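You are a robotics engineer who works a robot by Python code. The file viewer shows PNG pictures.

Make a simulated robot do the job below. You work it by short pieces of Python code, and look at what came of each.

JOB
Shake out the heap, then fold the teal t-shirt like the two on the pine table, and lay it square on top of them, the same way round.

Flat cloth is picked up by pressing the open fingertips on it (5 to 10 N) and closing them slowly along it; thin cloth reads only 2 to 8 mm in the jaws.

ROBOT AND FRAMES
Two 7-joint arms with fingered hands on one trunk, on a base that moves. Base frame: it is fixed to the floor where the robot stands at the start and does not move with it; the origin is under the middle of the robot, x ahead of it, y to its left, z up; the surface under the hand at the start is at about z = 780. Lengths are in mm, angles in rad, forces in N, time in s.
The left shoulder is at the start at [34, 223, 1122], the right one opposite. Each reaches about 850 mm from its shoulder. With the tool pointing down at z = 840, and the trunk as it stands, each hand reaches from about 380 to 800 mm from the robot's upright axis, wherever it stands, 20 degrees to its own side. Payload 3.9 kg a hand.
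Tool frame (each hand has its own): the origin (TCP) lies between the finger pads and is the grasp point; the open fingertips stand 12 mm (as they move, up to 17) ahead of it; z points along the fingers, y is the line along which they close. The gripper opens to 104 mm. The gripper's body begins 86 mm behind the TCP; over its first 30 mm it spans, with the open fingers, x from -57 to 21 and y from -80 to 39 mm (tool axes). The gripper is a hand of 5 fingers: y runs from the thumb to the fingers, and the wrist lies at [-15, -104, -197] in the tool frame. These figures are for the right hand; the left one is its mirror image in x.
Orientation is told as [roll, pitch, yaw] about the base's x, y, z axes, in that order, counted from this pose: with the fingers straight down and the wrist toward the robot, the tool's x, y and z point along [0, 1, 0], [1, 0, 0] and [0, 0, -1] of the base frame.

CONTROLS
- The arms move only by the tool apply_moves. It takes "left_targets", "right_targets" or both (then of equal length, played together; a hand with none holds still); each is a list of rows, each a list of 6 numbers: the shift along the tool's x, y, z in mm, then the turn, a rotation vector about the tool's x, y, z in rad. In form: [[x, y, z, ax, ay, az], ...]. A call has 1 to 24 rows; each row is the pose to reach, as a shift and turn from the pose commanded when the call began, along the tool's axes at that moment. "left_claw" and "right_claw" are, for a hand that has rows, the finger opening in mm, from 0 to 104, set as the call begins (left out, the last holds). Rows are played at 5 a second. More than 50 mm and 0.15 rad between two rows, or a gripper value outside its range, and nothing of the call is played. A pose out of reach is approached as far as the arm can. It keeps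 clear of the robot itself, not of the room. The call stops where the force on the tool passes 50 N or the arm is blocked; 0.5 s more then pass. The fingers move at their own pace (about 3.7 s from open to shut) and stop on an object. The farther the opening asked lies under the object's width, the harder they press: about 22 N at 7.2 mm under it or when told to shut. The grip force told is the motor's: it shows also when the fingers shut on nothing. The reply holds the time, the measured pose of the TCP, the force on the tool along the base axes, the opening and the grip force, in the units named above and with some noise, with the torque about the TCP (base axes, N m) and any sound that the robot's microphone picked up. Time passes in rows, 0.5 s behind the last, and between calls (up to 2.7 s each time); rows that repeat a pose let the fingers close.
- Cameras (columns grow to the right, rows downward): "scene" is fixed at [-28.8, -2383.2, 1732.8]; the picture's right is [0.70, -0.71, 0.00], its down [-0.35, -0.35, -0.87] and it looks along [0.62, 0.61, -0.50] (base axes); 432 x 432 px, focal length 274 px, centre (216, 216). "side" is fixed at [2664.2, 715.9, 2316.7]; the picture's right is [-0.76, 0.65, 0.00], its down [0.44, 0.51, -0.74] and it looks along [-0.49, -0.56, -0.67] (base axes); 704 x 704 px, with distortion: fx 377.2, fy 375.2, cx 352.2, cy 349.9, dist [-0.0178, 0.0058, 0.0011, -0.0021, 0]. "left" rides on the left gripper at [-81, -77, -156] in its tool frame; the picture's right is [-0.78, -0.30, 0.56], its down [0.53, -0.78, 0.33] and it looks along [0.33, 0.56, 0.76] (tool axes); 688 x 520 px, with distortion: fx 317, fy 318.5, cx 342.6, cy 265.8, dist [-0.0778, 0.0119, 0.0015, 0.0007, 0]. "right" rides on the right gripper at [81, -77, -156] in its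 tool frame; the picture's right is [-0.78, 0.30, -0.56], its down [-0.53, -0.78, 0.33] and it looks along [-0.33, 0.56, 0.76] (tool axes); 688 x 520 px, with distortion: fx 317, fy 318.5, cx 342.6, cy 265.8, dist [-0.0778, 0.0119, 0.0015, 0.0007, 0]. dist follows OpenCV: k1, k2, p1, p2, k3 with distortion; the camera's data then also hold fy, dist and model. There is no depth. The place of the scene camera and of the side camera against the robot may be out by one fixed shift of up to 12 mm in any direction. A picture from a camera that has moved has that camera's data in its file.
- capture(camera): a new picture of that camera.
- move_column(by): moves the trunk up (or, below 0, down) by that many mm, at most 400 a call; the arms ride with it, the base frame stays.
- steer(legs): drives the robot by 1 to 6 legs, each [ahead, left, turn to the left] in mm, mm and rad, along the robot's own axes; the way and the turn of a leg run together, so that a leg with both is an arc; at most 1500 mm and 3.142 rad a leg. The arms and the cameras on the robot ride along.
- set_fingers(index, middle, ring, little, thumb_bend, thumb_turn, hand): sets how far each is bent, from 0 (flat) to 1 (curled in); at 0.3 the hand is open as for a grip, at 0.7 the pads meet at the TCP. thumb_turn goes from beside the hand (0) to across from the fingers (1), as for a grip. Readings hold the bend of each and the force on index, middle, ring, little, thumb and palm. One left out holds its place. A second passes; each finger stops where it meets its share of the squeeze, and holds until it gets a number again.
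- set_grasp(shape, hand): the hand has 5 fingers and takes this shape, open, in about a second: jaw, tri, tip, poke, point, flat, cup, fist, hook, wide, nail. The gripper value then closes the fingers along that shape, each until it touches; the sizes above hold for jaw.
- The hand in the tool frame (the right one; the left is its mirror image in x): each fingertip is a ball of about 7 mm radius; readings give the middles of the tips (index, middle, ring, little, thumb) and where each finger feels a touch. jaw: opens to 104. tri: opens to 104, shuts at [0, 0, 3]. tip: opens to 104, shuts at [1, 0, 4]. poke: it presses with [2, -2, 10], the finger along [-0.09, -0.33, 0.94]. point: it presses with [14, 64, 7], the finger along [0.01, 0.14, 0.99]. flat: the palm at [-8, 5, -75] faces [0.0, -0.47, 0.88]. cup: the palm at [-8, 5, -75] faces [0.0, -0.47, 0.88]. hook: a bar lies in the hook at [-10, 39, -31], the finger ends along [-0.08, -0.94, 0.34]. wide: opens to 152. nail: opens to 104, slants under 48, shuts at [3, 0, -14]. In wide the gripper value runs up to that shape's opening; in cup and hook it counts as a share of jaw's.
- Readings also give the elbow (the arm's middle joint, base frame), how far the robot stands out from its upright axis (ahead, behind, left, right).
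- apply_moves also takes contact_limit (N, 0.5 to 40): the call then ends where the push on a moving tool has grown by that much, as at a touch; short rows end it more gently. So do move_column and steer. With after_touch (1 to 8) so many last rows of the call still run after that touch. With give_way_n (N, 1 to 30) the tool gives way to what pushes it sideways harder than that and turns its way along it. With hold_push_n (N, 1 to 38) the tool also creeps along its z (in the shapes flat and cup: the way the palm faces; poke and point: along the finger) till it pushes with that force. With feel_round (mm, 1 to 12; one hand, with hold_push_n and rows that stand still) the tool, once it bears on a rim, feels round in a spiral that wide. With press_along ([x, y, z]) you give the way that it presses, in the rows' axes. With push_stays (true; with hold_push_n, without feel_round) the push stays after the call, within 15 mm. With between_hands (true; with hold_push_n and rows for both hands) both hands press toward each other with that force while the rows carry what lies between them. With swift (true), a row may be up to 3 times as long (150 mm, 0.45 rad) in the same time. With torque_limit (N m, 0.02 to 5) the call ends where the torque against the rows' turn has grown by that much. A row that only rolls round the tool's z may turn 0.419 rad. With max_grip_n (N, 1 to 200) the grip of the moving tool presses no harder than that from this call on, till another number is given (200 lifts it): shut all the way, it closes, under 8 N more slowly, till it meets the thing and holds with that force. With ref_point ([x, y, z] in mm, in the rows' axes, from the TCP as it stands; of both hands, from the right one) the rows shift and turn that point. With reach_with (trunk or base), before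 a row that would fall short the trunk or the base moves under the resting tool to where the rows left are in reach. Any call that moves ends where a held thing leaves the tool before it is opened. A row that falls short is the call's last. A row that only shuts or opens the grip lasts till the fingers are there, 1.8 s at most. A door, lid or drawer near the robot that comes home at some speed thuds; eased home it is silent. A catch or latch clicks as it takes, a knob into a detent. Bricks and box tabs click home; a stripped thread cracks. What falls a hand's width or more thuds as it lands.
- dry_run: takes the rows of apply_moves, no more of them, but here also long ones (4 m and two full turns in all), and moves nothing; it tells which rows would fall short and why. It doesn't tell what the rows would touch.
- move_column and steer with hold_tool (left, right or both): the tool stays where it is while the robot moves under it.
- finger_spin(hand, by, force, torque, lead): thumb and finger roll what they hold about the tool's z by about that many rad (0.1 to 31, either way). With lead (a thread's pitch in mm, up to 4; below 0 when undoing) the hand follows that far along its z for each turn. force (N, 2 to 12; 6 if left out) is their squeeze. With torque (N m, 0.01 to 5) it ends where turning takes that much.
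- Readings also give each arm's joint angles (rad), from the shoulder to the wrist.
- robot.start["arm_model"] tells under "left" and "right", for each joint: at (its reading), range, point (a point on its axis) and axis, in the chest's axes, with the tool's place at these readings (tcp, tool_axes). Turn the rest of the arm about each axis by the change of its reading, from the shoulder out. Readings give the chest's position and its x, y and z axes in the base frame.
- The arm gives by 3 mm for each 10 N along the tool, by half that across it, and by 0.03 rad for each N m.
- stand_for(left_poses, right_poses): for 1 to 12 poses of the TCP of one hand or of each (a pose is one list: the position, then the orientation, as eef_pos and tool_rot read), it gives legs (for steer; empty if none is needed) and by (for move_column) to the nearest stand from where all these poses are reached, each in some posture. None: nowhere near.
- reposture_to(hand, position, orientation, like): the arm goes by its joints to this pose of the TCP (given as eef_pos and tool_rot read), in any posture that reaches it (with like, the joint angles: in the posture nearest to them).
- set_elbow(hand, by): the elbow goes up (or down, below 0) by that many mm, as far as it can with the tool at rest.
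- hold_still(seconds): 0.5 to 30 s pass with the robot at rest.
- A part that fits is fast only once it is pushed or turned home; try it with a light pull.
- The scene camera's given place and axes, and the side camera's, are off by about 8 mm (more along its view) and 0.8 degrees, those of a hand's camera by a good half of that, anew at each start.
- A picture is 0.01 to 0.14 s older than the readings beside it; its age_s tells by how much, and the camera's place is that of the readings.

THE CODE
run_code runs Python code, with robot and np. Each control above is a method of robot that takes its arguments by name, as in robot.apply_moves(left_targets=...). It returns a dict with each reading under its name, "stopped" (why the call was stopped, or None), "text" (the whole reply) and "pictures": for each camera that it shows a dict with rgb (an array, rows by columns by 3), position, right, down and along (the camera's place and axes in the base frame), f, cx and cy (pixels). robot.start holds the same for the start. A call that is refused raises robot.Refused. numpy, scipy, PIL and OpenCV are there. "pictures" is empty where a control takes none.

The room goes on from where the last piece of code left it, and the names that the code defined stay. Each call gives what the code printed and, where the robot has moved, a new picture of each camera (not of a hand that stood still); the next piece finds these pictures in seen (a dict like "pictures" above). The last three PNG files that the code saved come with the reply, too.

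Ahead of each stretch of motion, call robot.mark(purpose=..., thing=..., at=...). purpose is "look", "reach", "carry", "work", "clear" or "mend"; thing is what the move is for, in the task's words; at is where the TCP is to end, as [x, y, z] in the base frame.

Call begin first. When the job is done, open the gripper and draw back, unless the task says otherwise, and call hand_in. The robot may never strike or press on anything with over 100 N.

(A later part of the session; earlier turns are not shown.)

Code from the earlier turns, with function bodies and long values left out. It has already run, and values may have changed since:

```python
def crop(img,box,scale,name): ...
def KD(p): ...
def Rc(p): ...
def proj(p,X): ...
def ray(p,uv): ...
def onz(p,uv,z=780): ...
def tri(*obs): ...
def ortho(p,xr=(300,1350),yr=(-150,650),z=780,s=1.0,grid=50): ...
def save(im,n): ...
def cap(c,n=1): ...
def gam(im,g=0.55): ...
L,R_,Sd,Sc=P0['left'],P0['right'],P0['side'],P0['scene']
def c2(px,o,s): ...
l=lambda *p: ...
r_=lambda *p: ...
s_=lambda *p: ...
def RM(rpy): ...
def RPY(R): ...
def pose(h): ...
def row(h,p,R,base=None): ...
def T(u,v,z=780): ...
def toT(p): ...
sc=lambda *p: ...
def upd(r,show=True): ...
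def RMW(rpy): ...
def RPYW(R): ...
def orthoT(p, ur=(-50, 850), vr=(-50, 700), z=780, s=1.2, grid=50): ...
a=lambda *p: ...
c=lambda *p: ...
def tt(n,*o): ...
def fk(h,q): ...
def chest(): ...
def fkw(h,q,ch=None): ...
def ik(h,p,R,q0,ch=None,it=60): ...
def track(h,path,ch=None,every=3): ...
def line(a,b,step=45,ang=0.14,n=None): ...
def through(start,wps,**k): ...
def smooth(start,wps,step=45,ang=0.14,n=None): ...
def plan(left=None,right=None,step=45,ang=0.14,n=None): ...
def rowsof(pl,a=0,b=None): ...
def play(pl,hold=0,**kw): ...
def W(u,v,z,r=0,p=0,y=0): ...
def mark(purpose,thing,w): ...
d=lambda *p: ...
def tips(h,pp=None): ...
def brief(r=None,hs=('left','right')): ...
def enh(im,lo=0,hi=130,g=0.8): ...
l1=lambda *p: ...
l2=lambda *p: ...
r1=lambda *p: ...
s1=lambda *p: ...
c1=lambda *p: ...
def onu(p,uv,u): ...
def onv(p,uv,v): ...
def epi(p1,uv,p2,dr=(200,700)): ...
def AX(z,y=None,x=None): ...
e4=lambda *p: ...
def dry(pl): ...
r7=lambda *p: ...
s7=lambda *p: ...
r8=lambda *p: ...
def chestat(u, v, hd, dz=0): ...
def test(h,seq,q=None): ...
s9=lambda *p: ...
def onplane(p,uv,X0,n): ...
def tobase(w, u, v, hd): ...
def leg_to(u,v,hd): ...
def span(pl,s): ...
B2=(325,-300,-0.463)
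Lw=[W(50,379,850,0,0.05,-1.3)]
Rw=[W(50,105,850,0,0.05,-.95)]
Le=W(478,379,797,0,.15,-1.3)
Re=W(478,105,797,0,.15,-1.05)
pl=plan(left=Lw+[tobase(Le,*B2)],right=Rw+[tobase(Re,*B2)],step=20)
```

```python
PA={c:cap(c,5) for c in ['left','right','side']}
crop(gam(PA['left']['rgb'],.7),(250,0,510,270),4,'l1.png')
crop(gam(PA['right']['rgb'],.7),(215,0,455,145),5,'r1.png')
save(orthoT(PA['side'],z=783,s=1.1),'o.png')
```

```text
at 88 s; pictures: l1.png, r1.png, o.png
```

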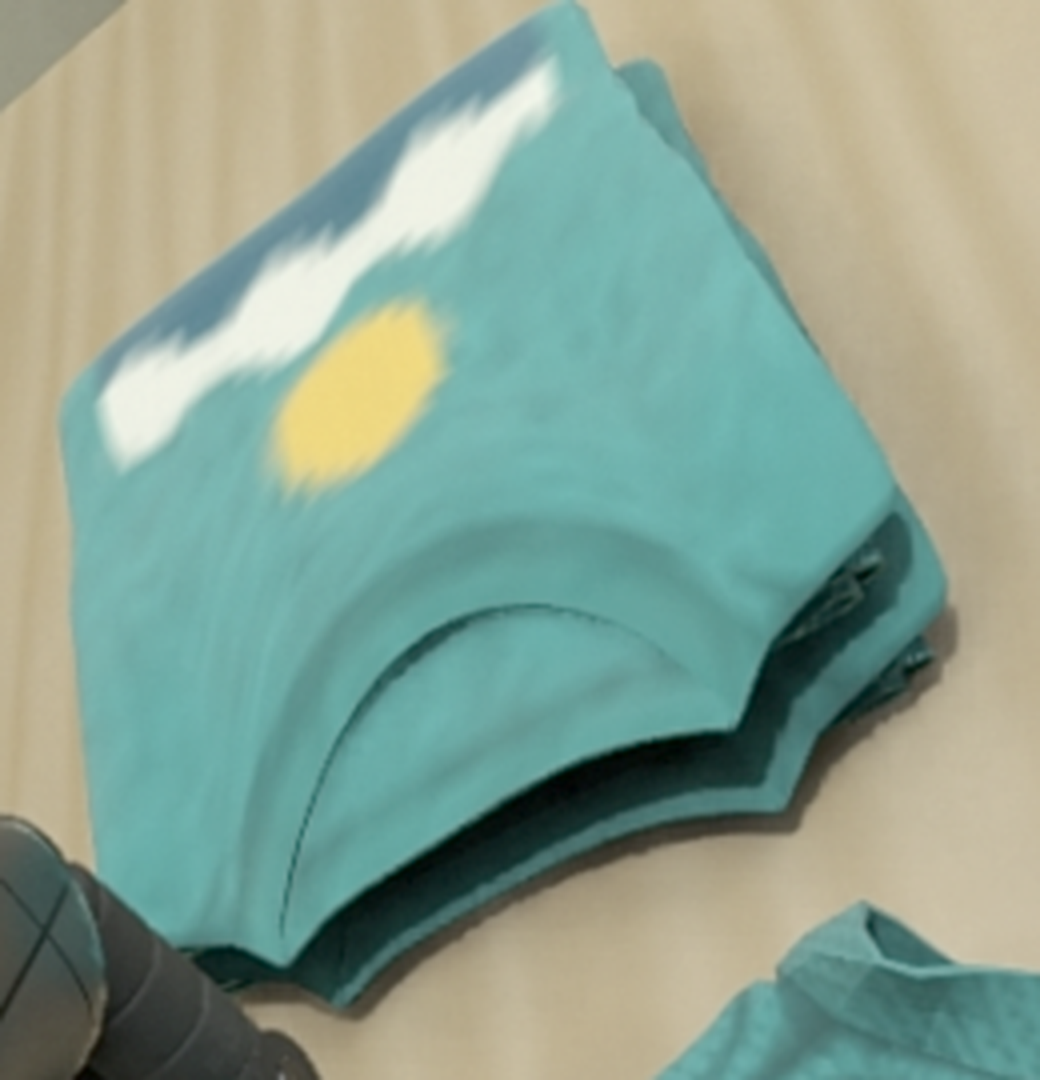

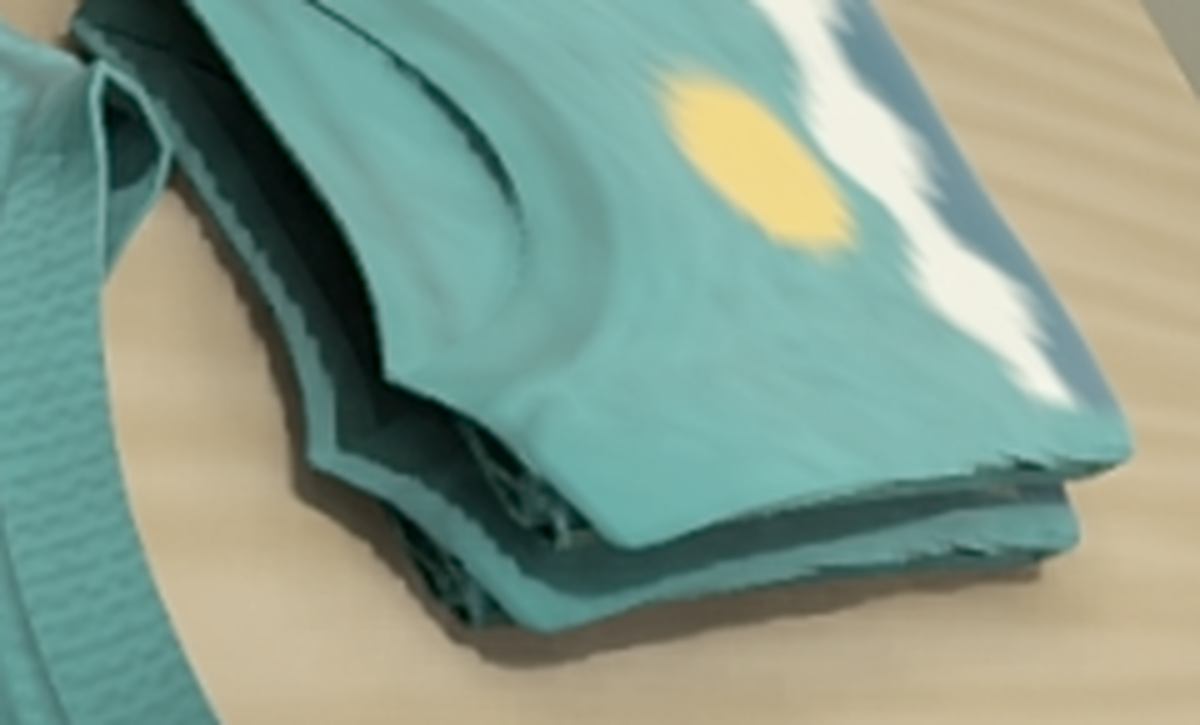

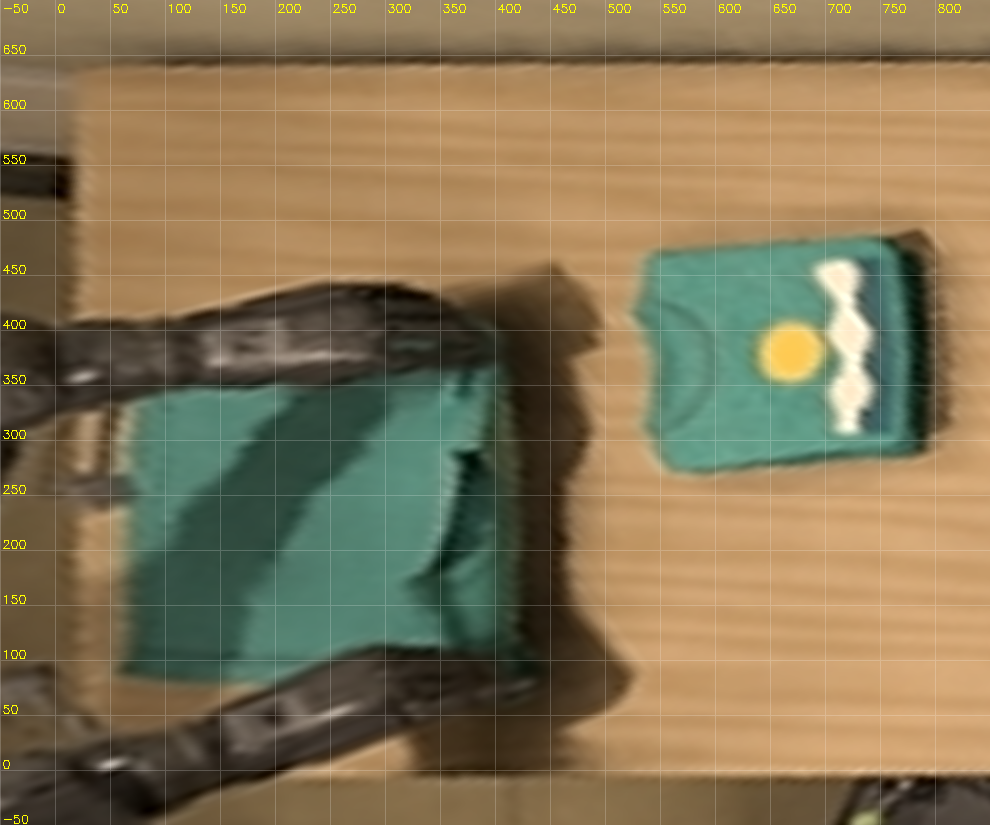

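```python
LA,RA=PA['left'],PA['right'];la=lambda *p:c2(p,(250,0),4);ra=lambda *p:c2(p,(215,0),5)
tt('neck near',(LA,la(737,730)),(RA,ra(385,377)))
tt('sh near',(LA,la(895,487)),(RA,ra(622,547)))
tt('fold near',(LA,la(572,3)),(RA,ra(1130,450)))
tt('sun',(LA,la(360,397)),(RA,ra(760,162)))
tt('low neck near',(LA,la(785,808)),(RA,ra(310,460)))
tt('low sh near',(LA,la(945,600)),(RA,ra(535,630)))
tt('low fold near',(LA,la(655,62)),(RA,ra(1078,538)))
tt('neck far',(LA,la(290,966)),(L,l(622,790)))
tt('fold far',(LA,la(62,405)),(L,l(85,640)))
tt('sh far',(L,l(400,878)),(Sd,s_(688,488)))
for q in [(290,966),(62,405),(95,860),(737,730),(895,487),(572,3)]: print(toT(onz(LA,la(*q),812)))
save(orthoT(LA,ur=(500,850),vr=(230,530),z=812,s=3),'o.png')
```

```text
neck near [546.6 314.5 821.1] [0.1, 0.1]
sh near [581.1 277.  821.9] [0.5, 0.5]
fold near [776.5 301.1 825.6] [3.0, 3.0]
sun [677.1 375.  827.9] [2.2, 2.2]
low neck near [539.6 313.2 801.8] [0.4, 0.4]
low sh near [571.6 275.3 800.1] [1.2, 1.2]
low fold near [766.  288.4 806.3] [3.2, 3.2]
neck far [548.8 424.1 804.7] [1.2, 1.2]
fold far [775.  487.4 815.9] [1.2, 1.2]
sh far [578.9 470.  812.5] [1.5, 1.5]
[542.8 417.9 812. ]
[779.8 490.1 812. ]
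[595.3 474.7 812. ]
[553. 316. 812.]
[589.3 276.7 812. ]
[796.7 302.7 812. ]
at 88 s; pictures: o.png
```

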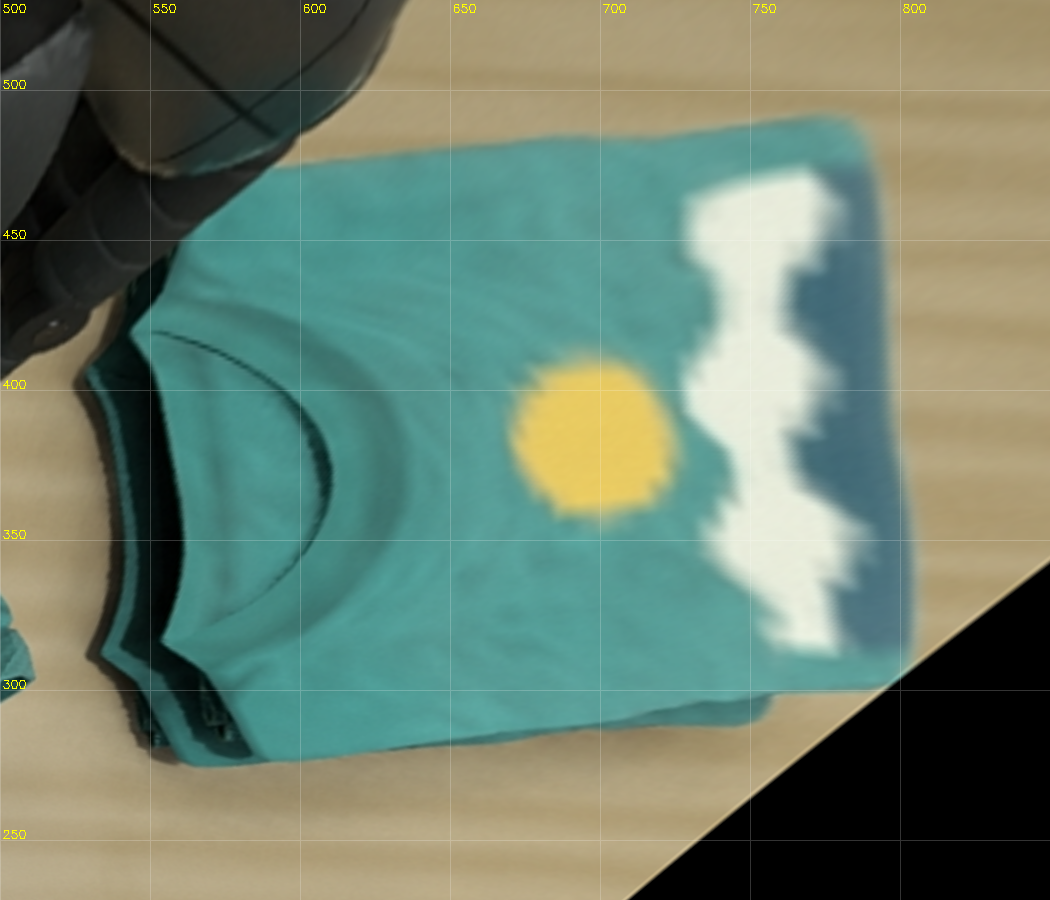

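```python
Le=W(476,381,796,0,.2,-1.3);Re=W(476,107,796,0,.25,-1.05)
pl=plan(left=[Le],right=[Re],step=12)
if dry(pl):
    mark('carry','teal t-shirt, to lay it flat on the pine table',Re)
    r=play(pl)
    mark('clear','teal t-shirt',W(480,107,850))
    r=play({'left':[Le]*5,'right':[Re]*5},left_claw=36,right_claw=36)
```

```text
5 rows: ['every row is in reach']
t 89.8 base [ 330.  -298.1] -0.457 chest [ 325.6 -300.1 1123.9]
left [476.6 381.4 796.8] [ 0.   0.2 -1.3] F [-0.4, -0.5, 1.8] w 0.0 22.0 [0.1, 0.0, 0.1, 0.1, 0.0, 0.1] elb [ 233.  132. 1027.] q [ 1.32  0.2  -0.92  0.54  1.18 -1.2  -0.67]
right [476.2 107.  796. ] [-0.    0.25 -1.05] F [0.1, 1.0, 0.9] w 0.0 22.3 [0.1, 0.0, 0.1, 0.0, 0.0, 0.1] elb [ 691.  -73. 1105.] q [ 1.62  0.07 -1.87  1.66 -1.95  1.52 -0.9 ]
t 91.3 base [ 330.  -298.1] -0.457 chest [ 324.6 -300.7 1123.9]
left [475.1 380.8 796.4] [ 0.   0.2 -1.3] F [-0.3, 0.1, 2.5] w 37.5 0.0 [2.9, 0.0, 0.0, 0.0, 0.0, 0.1] elb [ 231.  131. 1026.] q [ 1.32  0.21 -0.92  0.55  1.18 -1.2  -0.67]
right [474.9 106.5 797.3] [ 0.01  0.25 -1.05] F [-1.1, -1.1, 3.2] w 37.8 5.1 [3.2, 0.0, 0.0, 0.1, 0.0, 0.0] elb [ 692.  -73. 1105.] q [ 1.62  0.08 -1.87  1.66 -1.96  1.51 -0.89]
at 91 s; pictures: scene, right, left, side
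```

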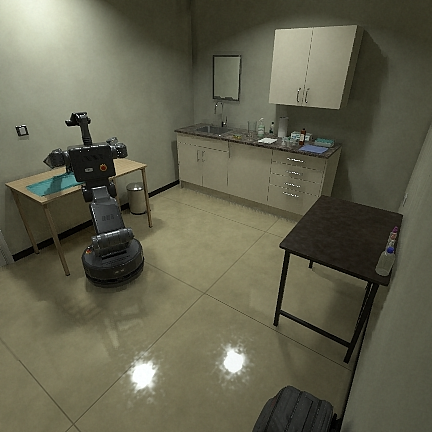

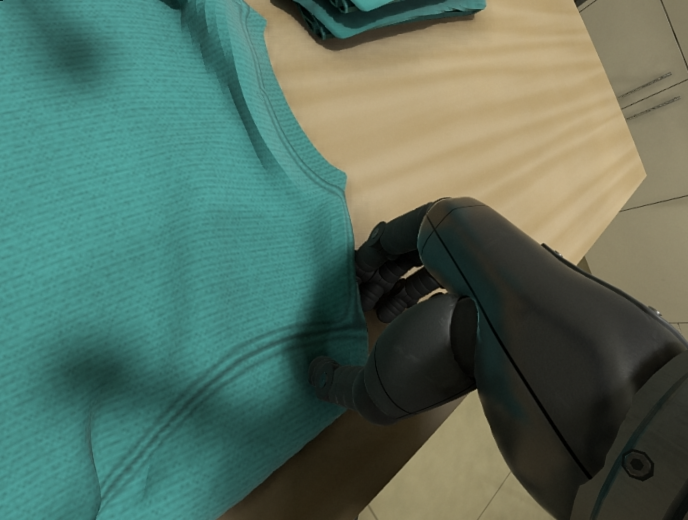

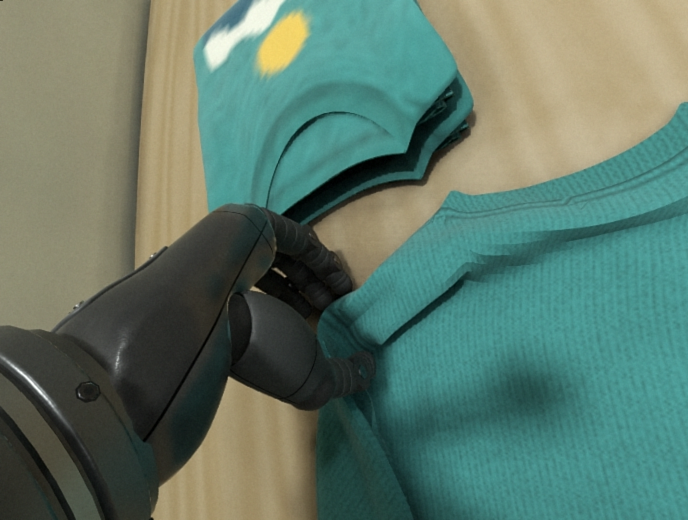

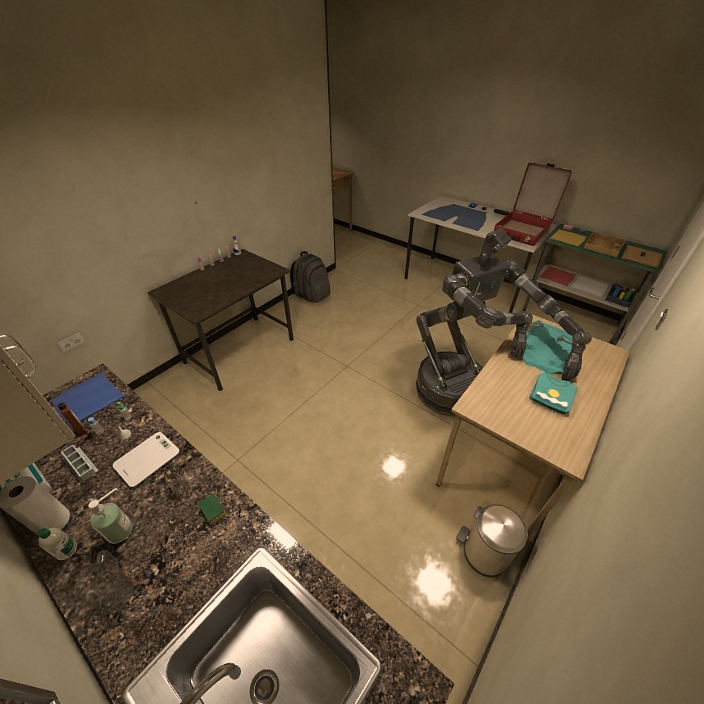

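```python
pl=plan(left=[W(486,381,815,0,.1,-1.3),W(470,330,900,0,-.05,-1.05),W(440,240,1020,0,-.1,-.6)],right=[W(488,107,815,0,.15,-1.0),W(520,85,900,0,0,-.75),W(650,20,1020,0,-.1,-.4)],step=35)
if dry(pl):
    mark('clear','teal t-shirt',pl['right'][-1])
    r=play(pl,left_claw=50,right_claw=50)
    mark('reach','side of the teal t-shirt',W(420,130,1020))
    r=upd(robot.steer(legs=[leg_to(270,-295,0)]))
    PB={c:cap(c,4) for c in ['left','right','side']}
    for c in PB: save(orthoT(PB[c],ur=(-50,650),vr=(-50,520),z=785,s=1.5),c+'.png')
```

```text
9 rows: ['every row is in reach']
t 94.3 base [ 330.  -298.1] -0.457 chest [ 325.6 -301.6 1124. ]
left [ 441.8  239.2 1019.6] [ 0.01 -0.1  -0.6 ] F [0.1, 0.0, -0.4] w 50.2 0.0 [0.0, 0.1, 0.1, 0.0, 0.0, 0.0] elb [ 109.  146. 1036.] q [ 1.3   0.58 -0.82  1.93  0.81 -1.72  0.8 ]
right [ 650.7   19.  1019. ] [-0.01 -0.1  -0.4 ] F [-0.1, 0.3, 0.1] w 48.6 0.1 [0.0, 0.1, 0.0, 0.0, 0.1, 0.0] elb [ 847. -295. 1220.] q [ 2.14  0.89 -1.77  2.33 -1.97  1.37 -1.69]
t 96.2 base [ 266.5 -295.6] -0.013 chest [ 268.8 -299.1 1124. ]
left [ 141.5  239.1 1019.2] [ 0.01 -0.1  -0.15] F [0.3, 0.4, -0.3] w 50.2 0.1 [0.0, 0.0, 0.0, 0.0, 0.1, 0.1] elb [-120.   12. 1036.] q [ 1.3   0.58 -0.82  1.93  0.81 -1.72  0.81]
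right [ 424.4  130.2 1018.2] [-0.   -0.1   0.04] F [-0.1, 0.2, 0.1] w 48.6 0.0 [0.0, 0.0, 0.1, 0.0, 0.0, 0.0] elb [ 736.  -69. 1220.] q [ 2.14  0.9  -1.77  2.33 -1.97  1.37 -1.69]
at 96 s; pictures: scene, right, left, side, left.png, right.png, side.png
```

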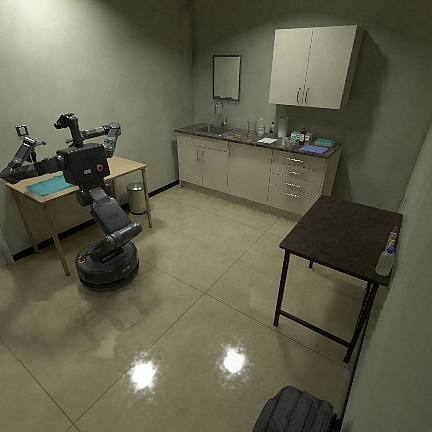

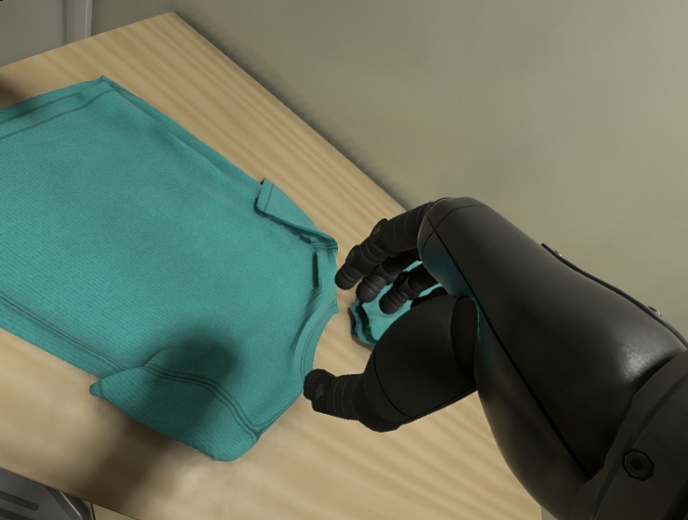

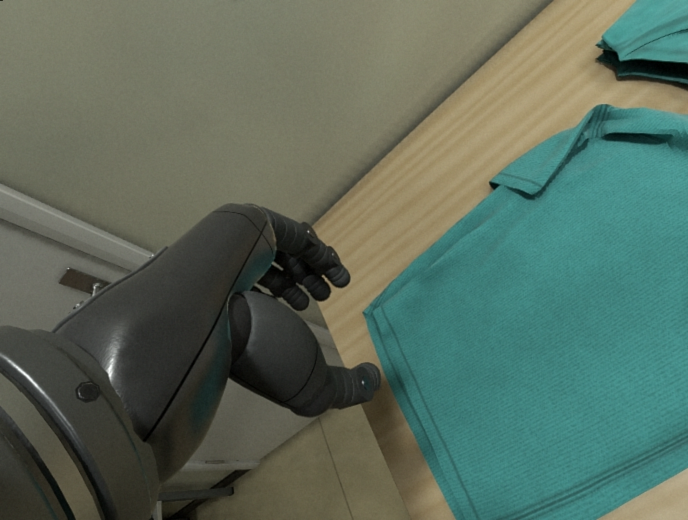

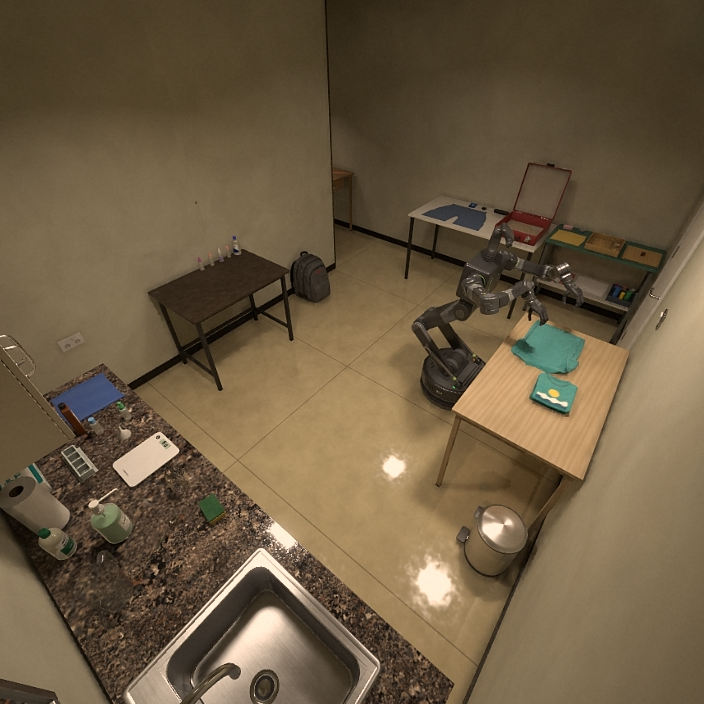

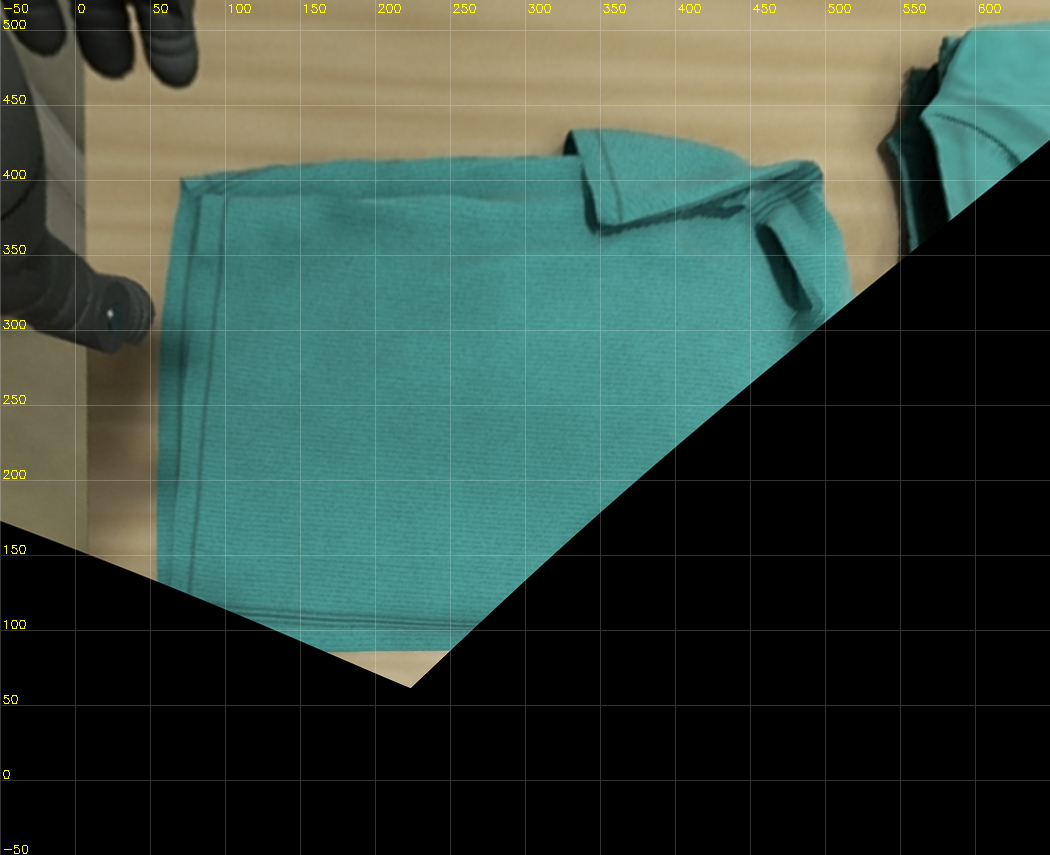

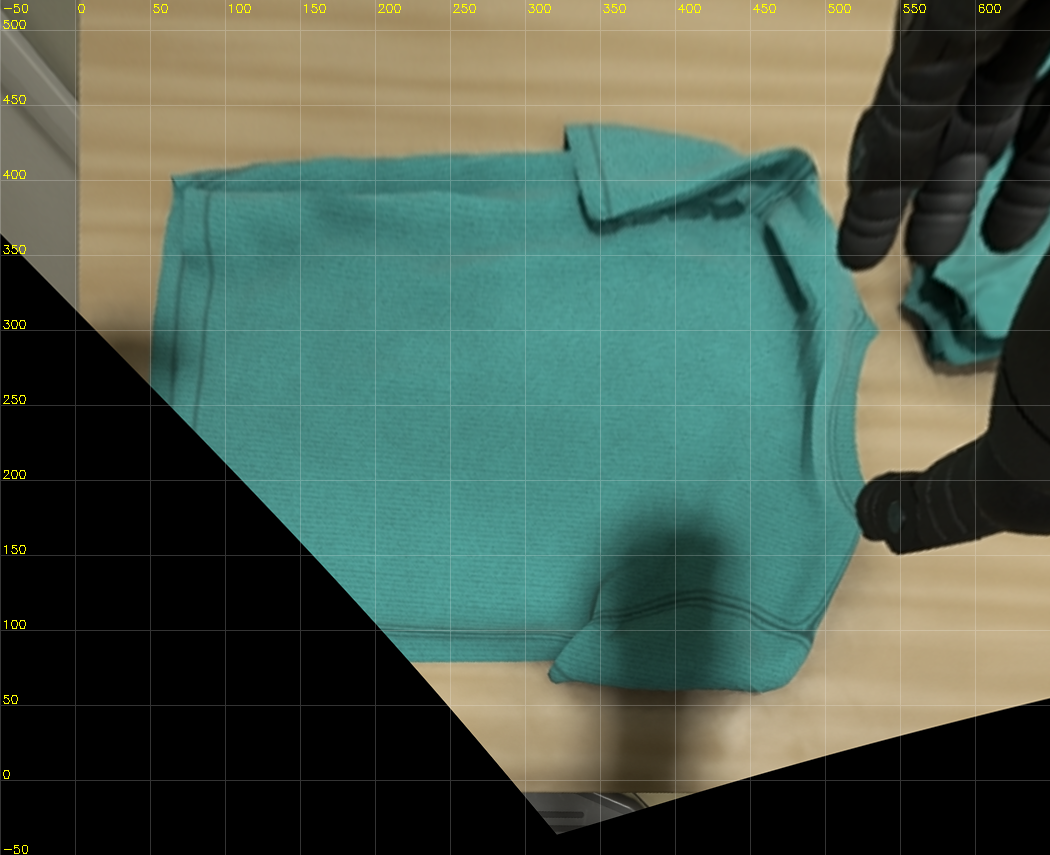

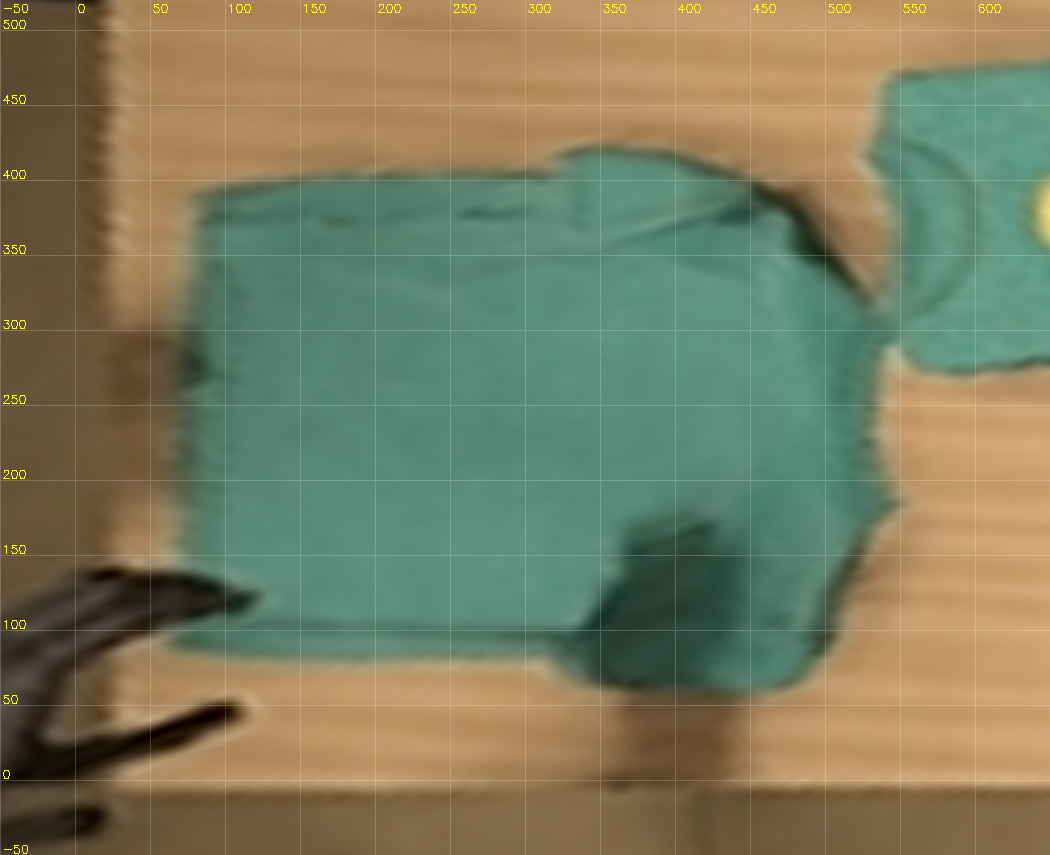

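```python
PB={c:cap(c,8) for c in ['left','right']}
LB,RB=PB['left'],PB['right']
def con(im,lo=50,hi=190): 
    g=im[...,1].astype(float);return np.repeat((255*np.clip((g-lo)/(hi-lo),0,1))[...,None],3,2).astype(np.uint8)
save(con(orthoT(LB,ur=(30,560),vr=(290,460),z=786,s=2.6,grid=50)),'a.png')
save(con(orthoT(RB,ur=(30,560),vr=(290,460),z=786,s=2.6,grid=50)),'b.png')
save(con(orthoT(RB,ur=(200,560),vr=(30,330),z=786,s=3,grid=50),30,190),'c.png')
def fromo(p,u,v,z=786): return tuple(proj(p,T(u,v,z)))
```

```text
at 96 s; pictures: a.png, b.png, c.png
```

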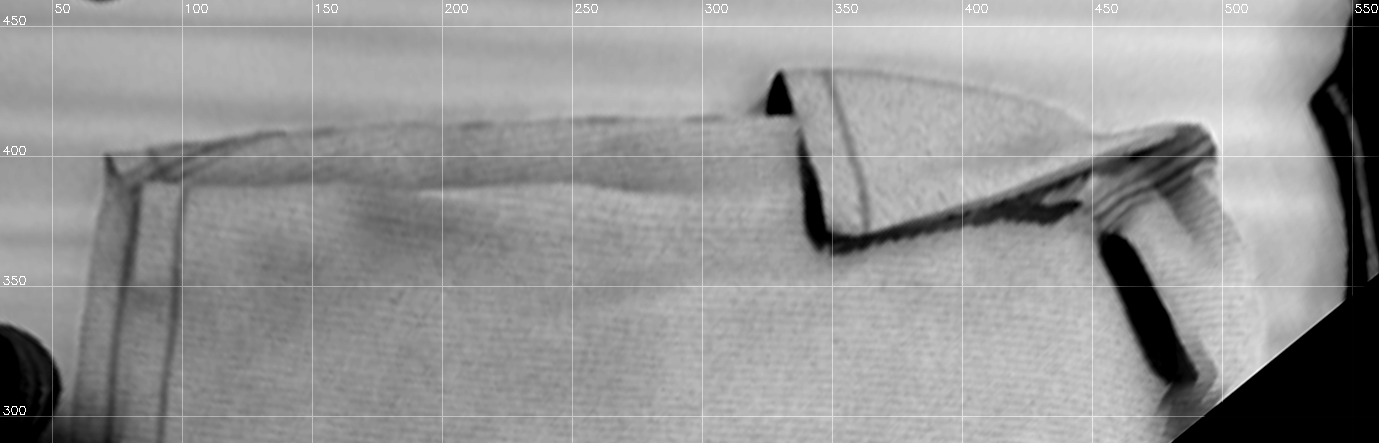

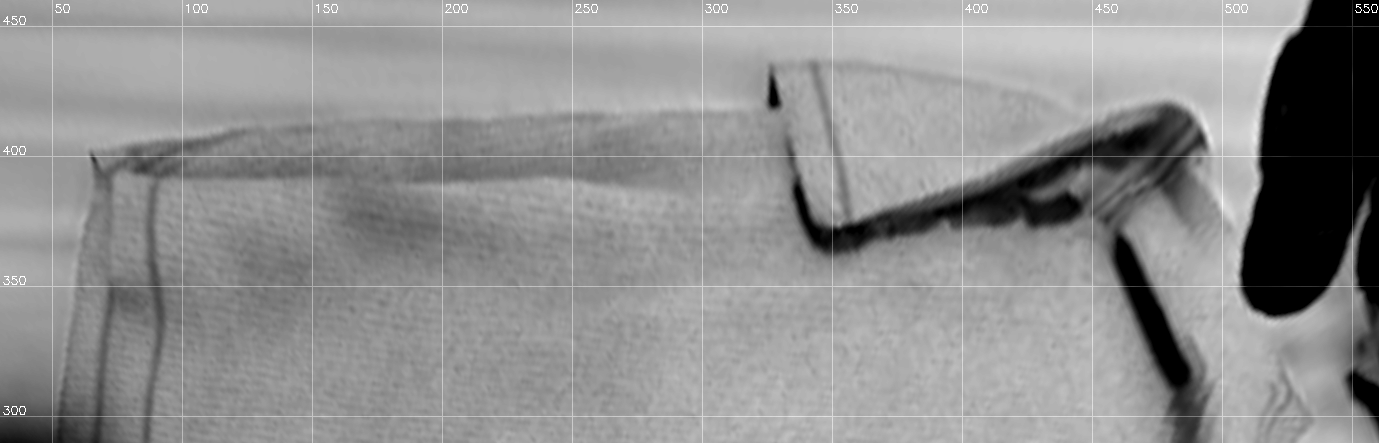

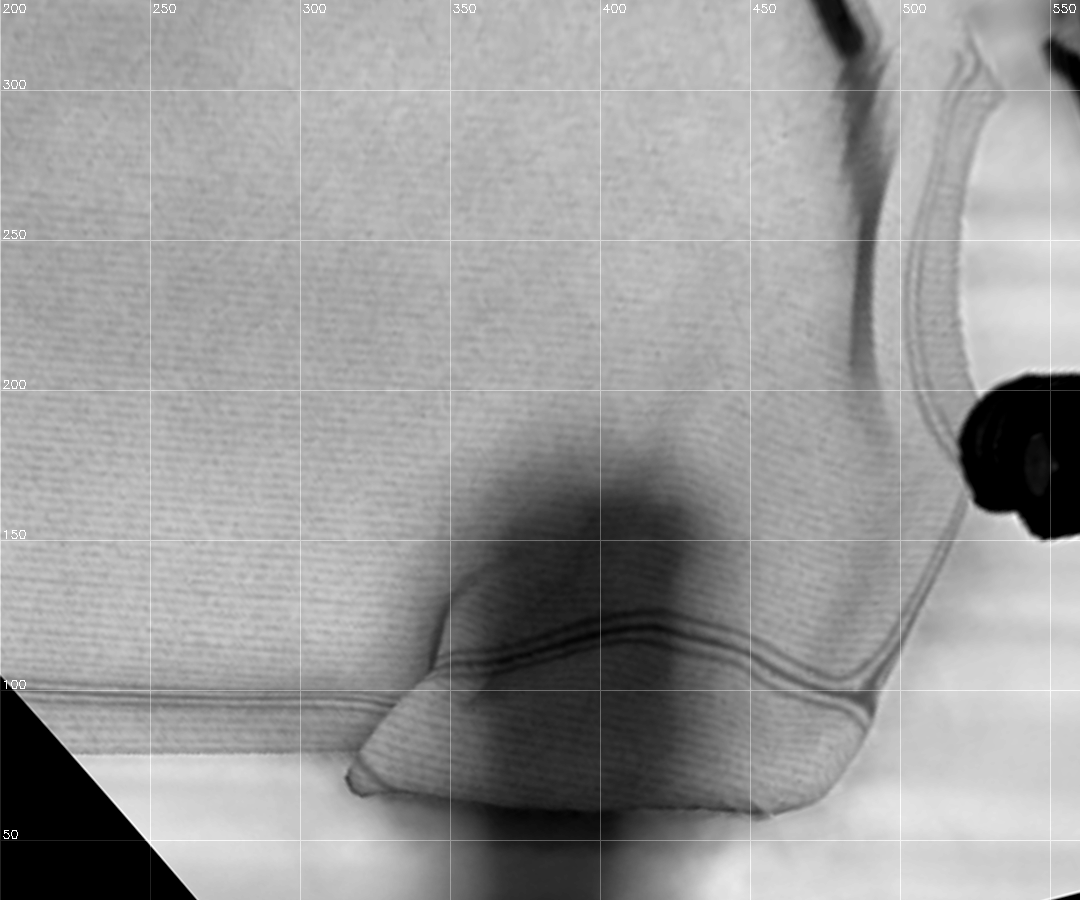

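```python
Rs=[W(368,380,850,0,-.3,.25),W(368,380,800,0,-.3,.25),W(385,440,860,0,-.4,.15),W(400,500,800,0,-.5,.1),W(400,340,920,0,-.35,.1),W(385,180,805,0,-.3,0),W(400,62,850,0,.1,0),W(400,62,792,0,.1,0)]
Ls=[W(88,390,850),W(88,390,792),W(88,390,792),W(88,390,792),W(88,335,835),W(88,280,800),W(75,95,850),W(75,95,792)]
pl=plan(left=Ls,right=Rs,step=45);dry(pl)
c0=chest();test('right',[(c0,w) for w in Rs]);test('left',[(c0,w) for w in Ls]);
```

```text
27 rows: ['every row is in reach']
right [368. 380. 850.] err 0 0.0 q [ 1.64  0.48 -1.91  1.38 -2.49  0.63 -1.87] elb [ 631.   36. 1108.] wr [ 422.  231. 1008.]
right [368. 380. 800.] err 0 0.0 q [ 1.53  0.45 -1.9   1.31 -2.62  0.59 -1.8 ] elb [ 622.   36. 1075.] wr [422. 231. 958.]
right [385. 440. 860.] err 0 0.0 q [ 1.59  0.39 -1.86  1.15 -2.58  0.58 -1.81] elb [ 605.   45. 1093.] wr [ 426.  271. 1001.]
right [400. 500. 800.] err 0 0.0 q [ 1.39  0.17 -1.79  0.59 -2.82  0.31 -1.7 ] elb [ 533.   50. 1030.] wr [434. 316. 923.]
right [400. 340. 920.] err 0 0.0 q [ 1.71  0.64 -1.81  1.7  -2.56  0.94 -1.75] elb [ 677.   10. 1130.] wr [ 432.  177. 1069.]
right [385. 180. 805.] err 0 0.0 q [ 1.8   0.49 -2.33  2.14 -2.86  1.29 -0.98] elb [ 640.   30. 1148.] wr [400.  22. 962.]
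right [400.  62. 850.] err 0 0.0 q [ 2.04  0.62 -2.26  2.42 -2.29  1.19 -1.16] elb [ 674.   -4. 1213.] wr [ 415.  -22. 1057.]
right [400.  62. 792.] err 0 0.0 q [ 1.88  0.58 -2.33  2.35 -2.49  1.19 -1.08] elb [ 663.   14. 1168.] wr [415. -22. 999.]
left [ 88. 390. 850.] err 0 0.0 q [ 1.2   0.42 -0.92  1.16  0.66 -1.22  0.58] elb [-68.  22. 998.] wr [  73.  286. 1047.]
left [ 88. 390. 792.] err 0 0.0 q [ 1.12  0.4  -0.95  1.08  0.62 -1.1   0.58] elb [-61.  14. 975.] wr [ 73. 286. 989.]
left [ 88. 390. 792.] err 0 0.0 q [ 1.12  0.4  -0.95  1.08  0.62 -1.1   0.58] elb [-61.  14. 975.] wr [ 73. 286. 989.]
left [ 88. 390. 792.] err 0 0.0 q [ 1.12  0.4  -0.95  1.08  0.62 -1.1   0.58] elb [-61.  14. 975.] wr [ 73. 286. 989.]
left [ 88. 335. 835.] err 0 0.0 q [ 1.08  0.54 -0.92  1.45  0.62 -1.3   0.71] elb [-105.   -8.  974.] wr [  73.  231. 1032.]
left [ 88. 280. 800.] err 0 0.0 q [ 0.94  0.64 -0.94  1.67  0.56 -1.31  0.83] elb [-132.  -43.  952.] wr [ 73. 176. 997.]
left [ 75.  95. 850.] err 0 0.0 q [ 0.74  0.96 -0.87  2.42  0.57 -1.6   1.14] elb [-211. -123.  972.] wr [  60.   -9. 1047.]
left [ 75.  95. 792.] err 0 0.0 q [ 0.62  0.96 -0.94  2.34  0.4  -1.46  1.16] elb [-210. -143.  955.] wr [ 60.  -9. 989.]
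at 96 s; pictures: scene, side
```

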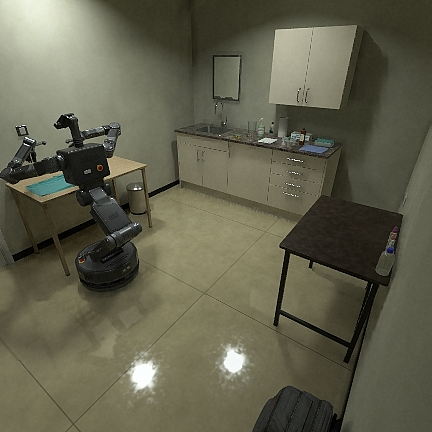

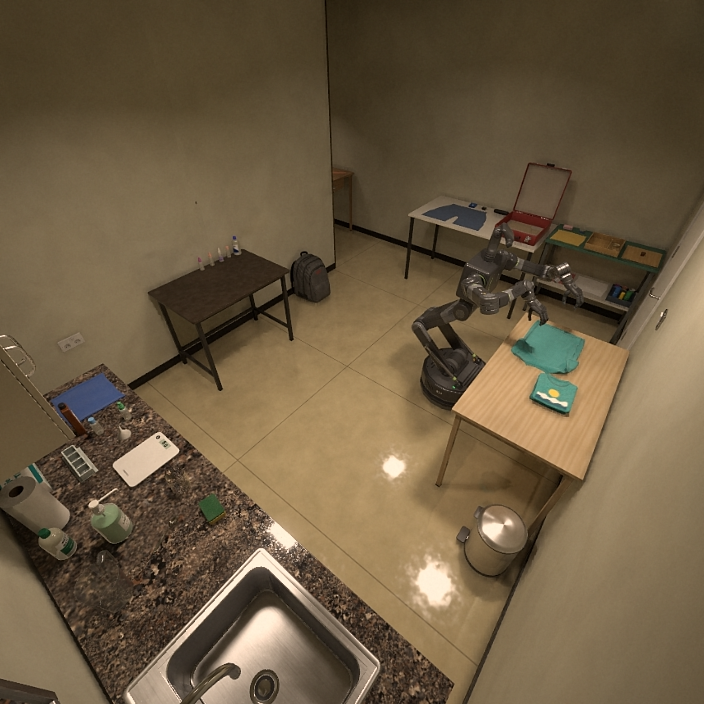

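```python
w=W(366,372,880,0,-.3,.25)
q,ep,er,pts=ik('right',*w,[1.45,0.48,-1.4,1.45,0.7,-1.0,0.9]);print(q.round(2),ep)
mark('reach','far sleeve of the teal t-shirt',W(368,380,800))
try:
    r=upd(robot.reposture_to(hand='right',position=[float(x) for x in w[0]],orientation=[float(x) for x in RPY(w[1])],like=[float(x) for x in q]))
    mark('reach','far hem corner of the teal t-shirt',W(88,390,792))
    r=play(plan(left=[W(88,388,850)]),left_claw=50)
    PC={c:cap(c,5) for c in ['left','right']}
    crop(gam(PC['right']['rgb'],.8),(200,200,500,480),4,'r1.png')
    save(orthoT(PC['left'],ur=(0,560),vr=(230,480),z=785,s=2.2),'l1.png')
except robot.Refused as e: print(e)
```

```text
[ 1.38  0.53 -1.4   1.45  0.63 -0.87  0.91] 0.017870987862611796
t 100.9 base [ 266.4 -295.6] -0.013 chest [ 267.2 -298.5 1124.8]
left [ 140.   239.  1019.1] [ 0.01 -0.1  -0.15] F [0.0, -0.1, -0.5] w 50.2 0.2 [0.0, 0.0, 0.0, 0.0, 0.0, 0.0] elb [-120.   11. 1036.] q [ 1.3   0.58 -0.82  1.94  0.81 -1.72  0.81]
right [365.8 371.6 880. ] [-0.   -0.3   0.25] F [-0.4, 0.5, 0.6] w 48.6 0.0 [0.1, 0.0, 0.0, 0.0, 0.0, 0.0] elb [ 642.   15. 1035.] q [ 1.34  0.53 -1.34  1.47  0.61 -0.89  0.87]
t 103.4 base [ 266.4 -295.6] -0.013 chest [ 267.4 -298.  1124.8]
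left [ 88.6 389.5 850. ] [-0.  0. -0.] F [0.3, 0.2, -0.3] w 50.2 0.0 [0.0, 0.0, 0.1, 0.0, 0.0, 0.1] elb [-69.  22. 995.] q [ 1.19  0.41 -0.9   1.17  0.64 -1.24  0.57]
right [366.  372.2 880.3] [-0.   -0.3   0.25] F [-0.3, 0.1, 0.0] w 48.6 0.0 [0.0, 0.0, 0.1, 0.0, 0.0, 0.0] elb [ 642.   15. 1035.] q [ 1.34  0.53 -1.34  1.47  0.61 -0.89  0.87]
at 103 s; pictures: scene, right, left, side, r1.png, l1.png
```

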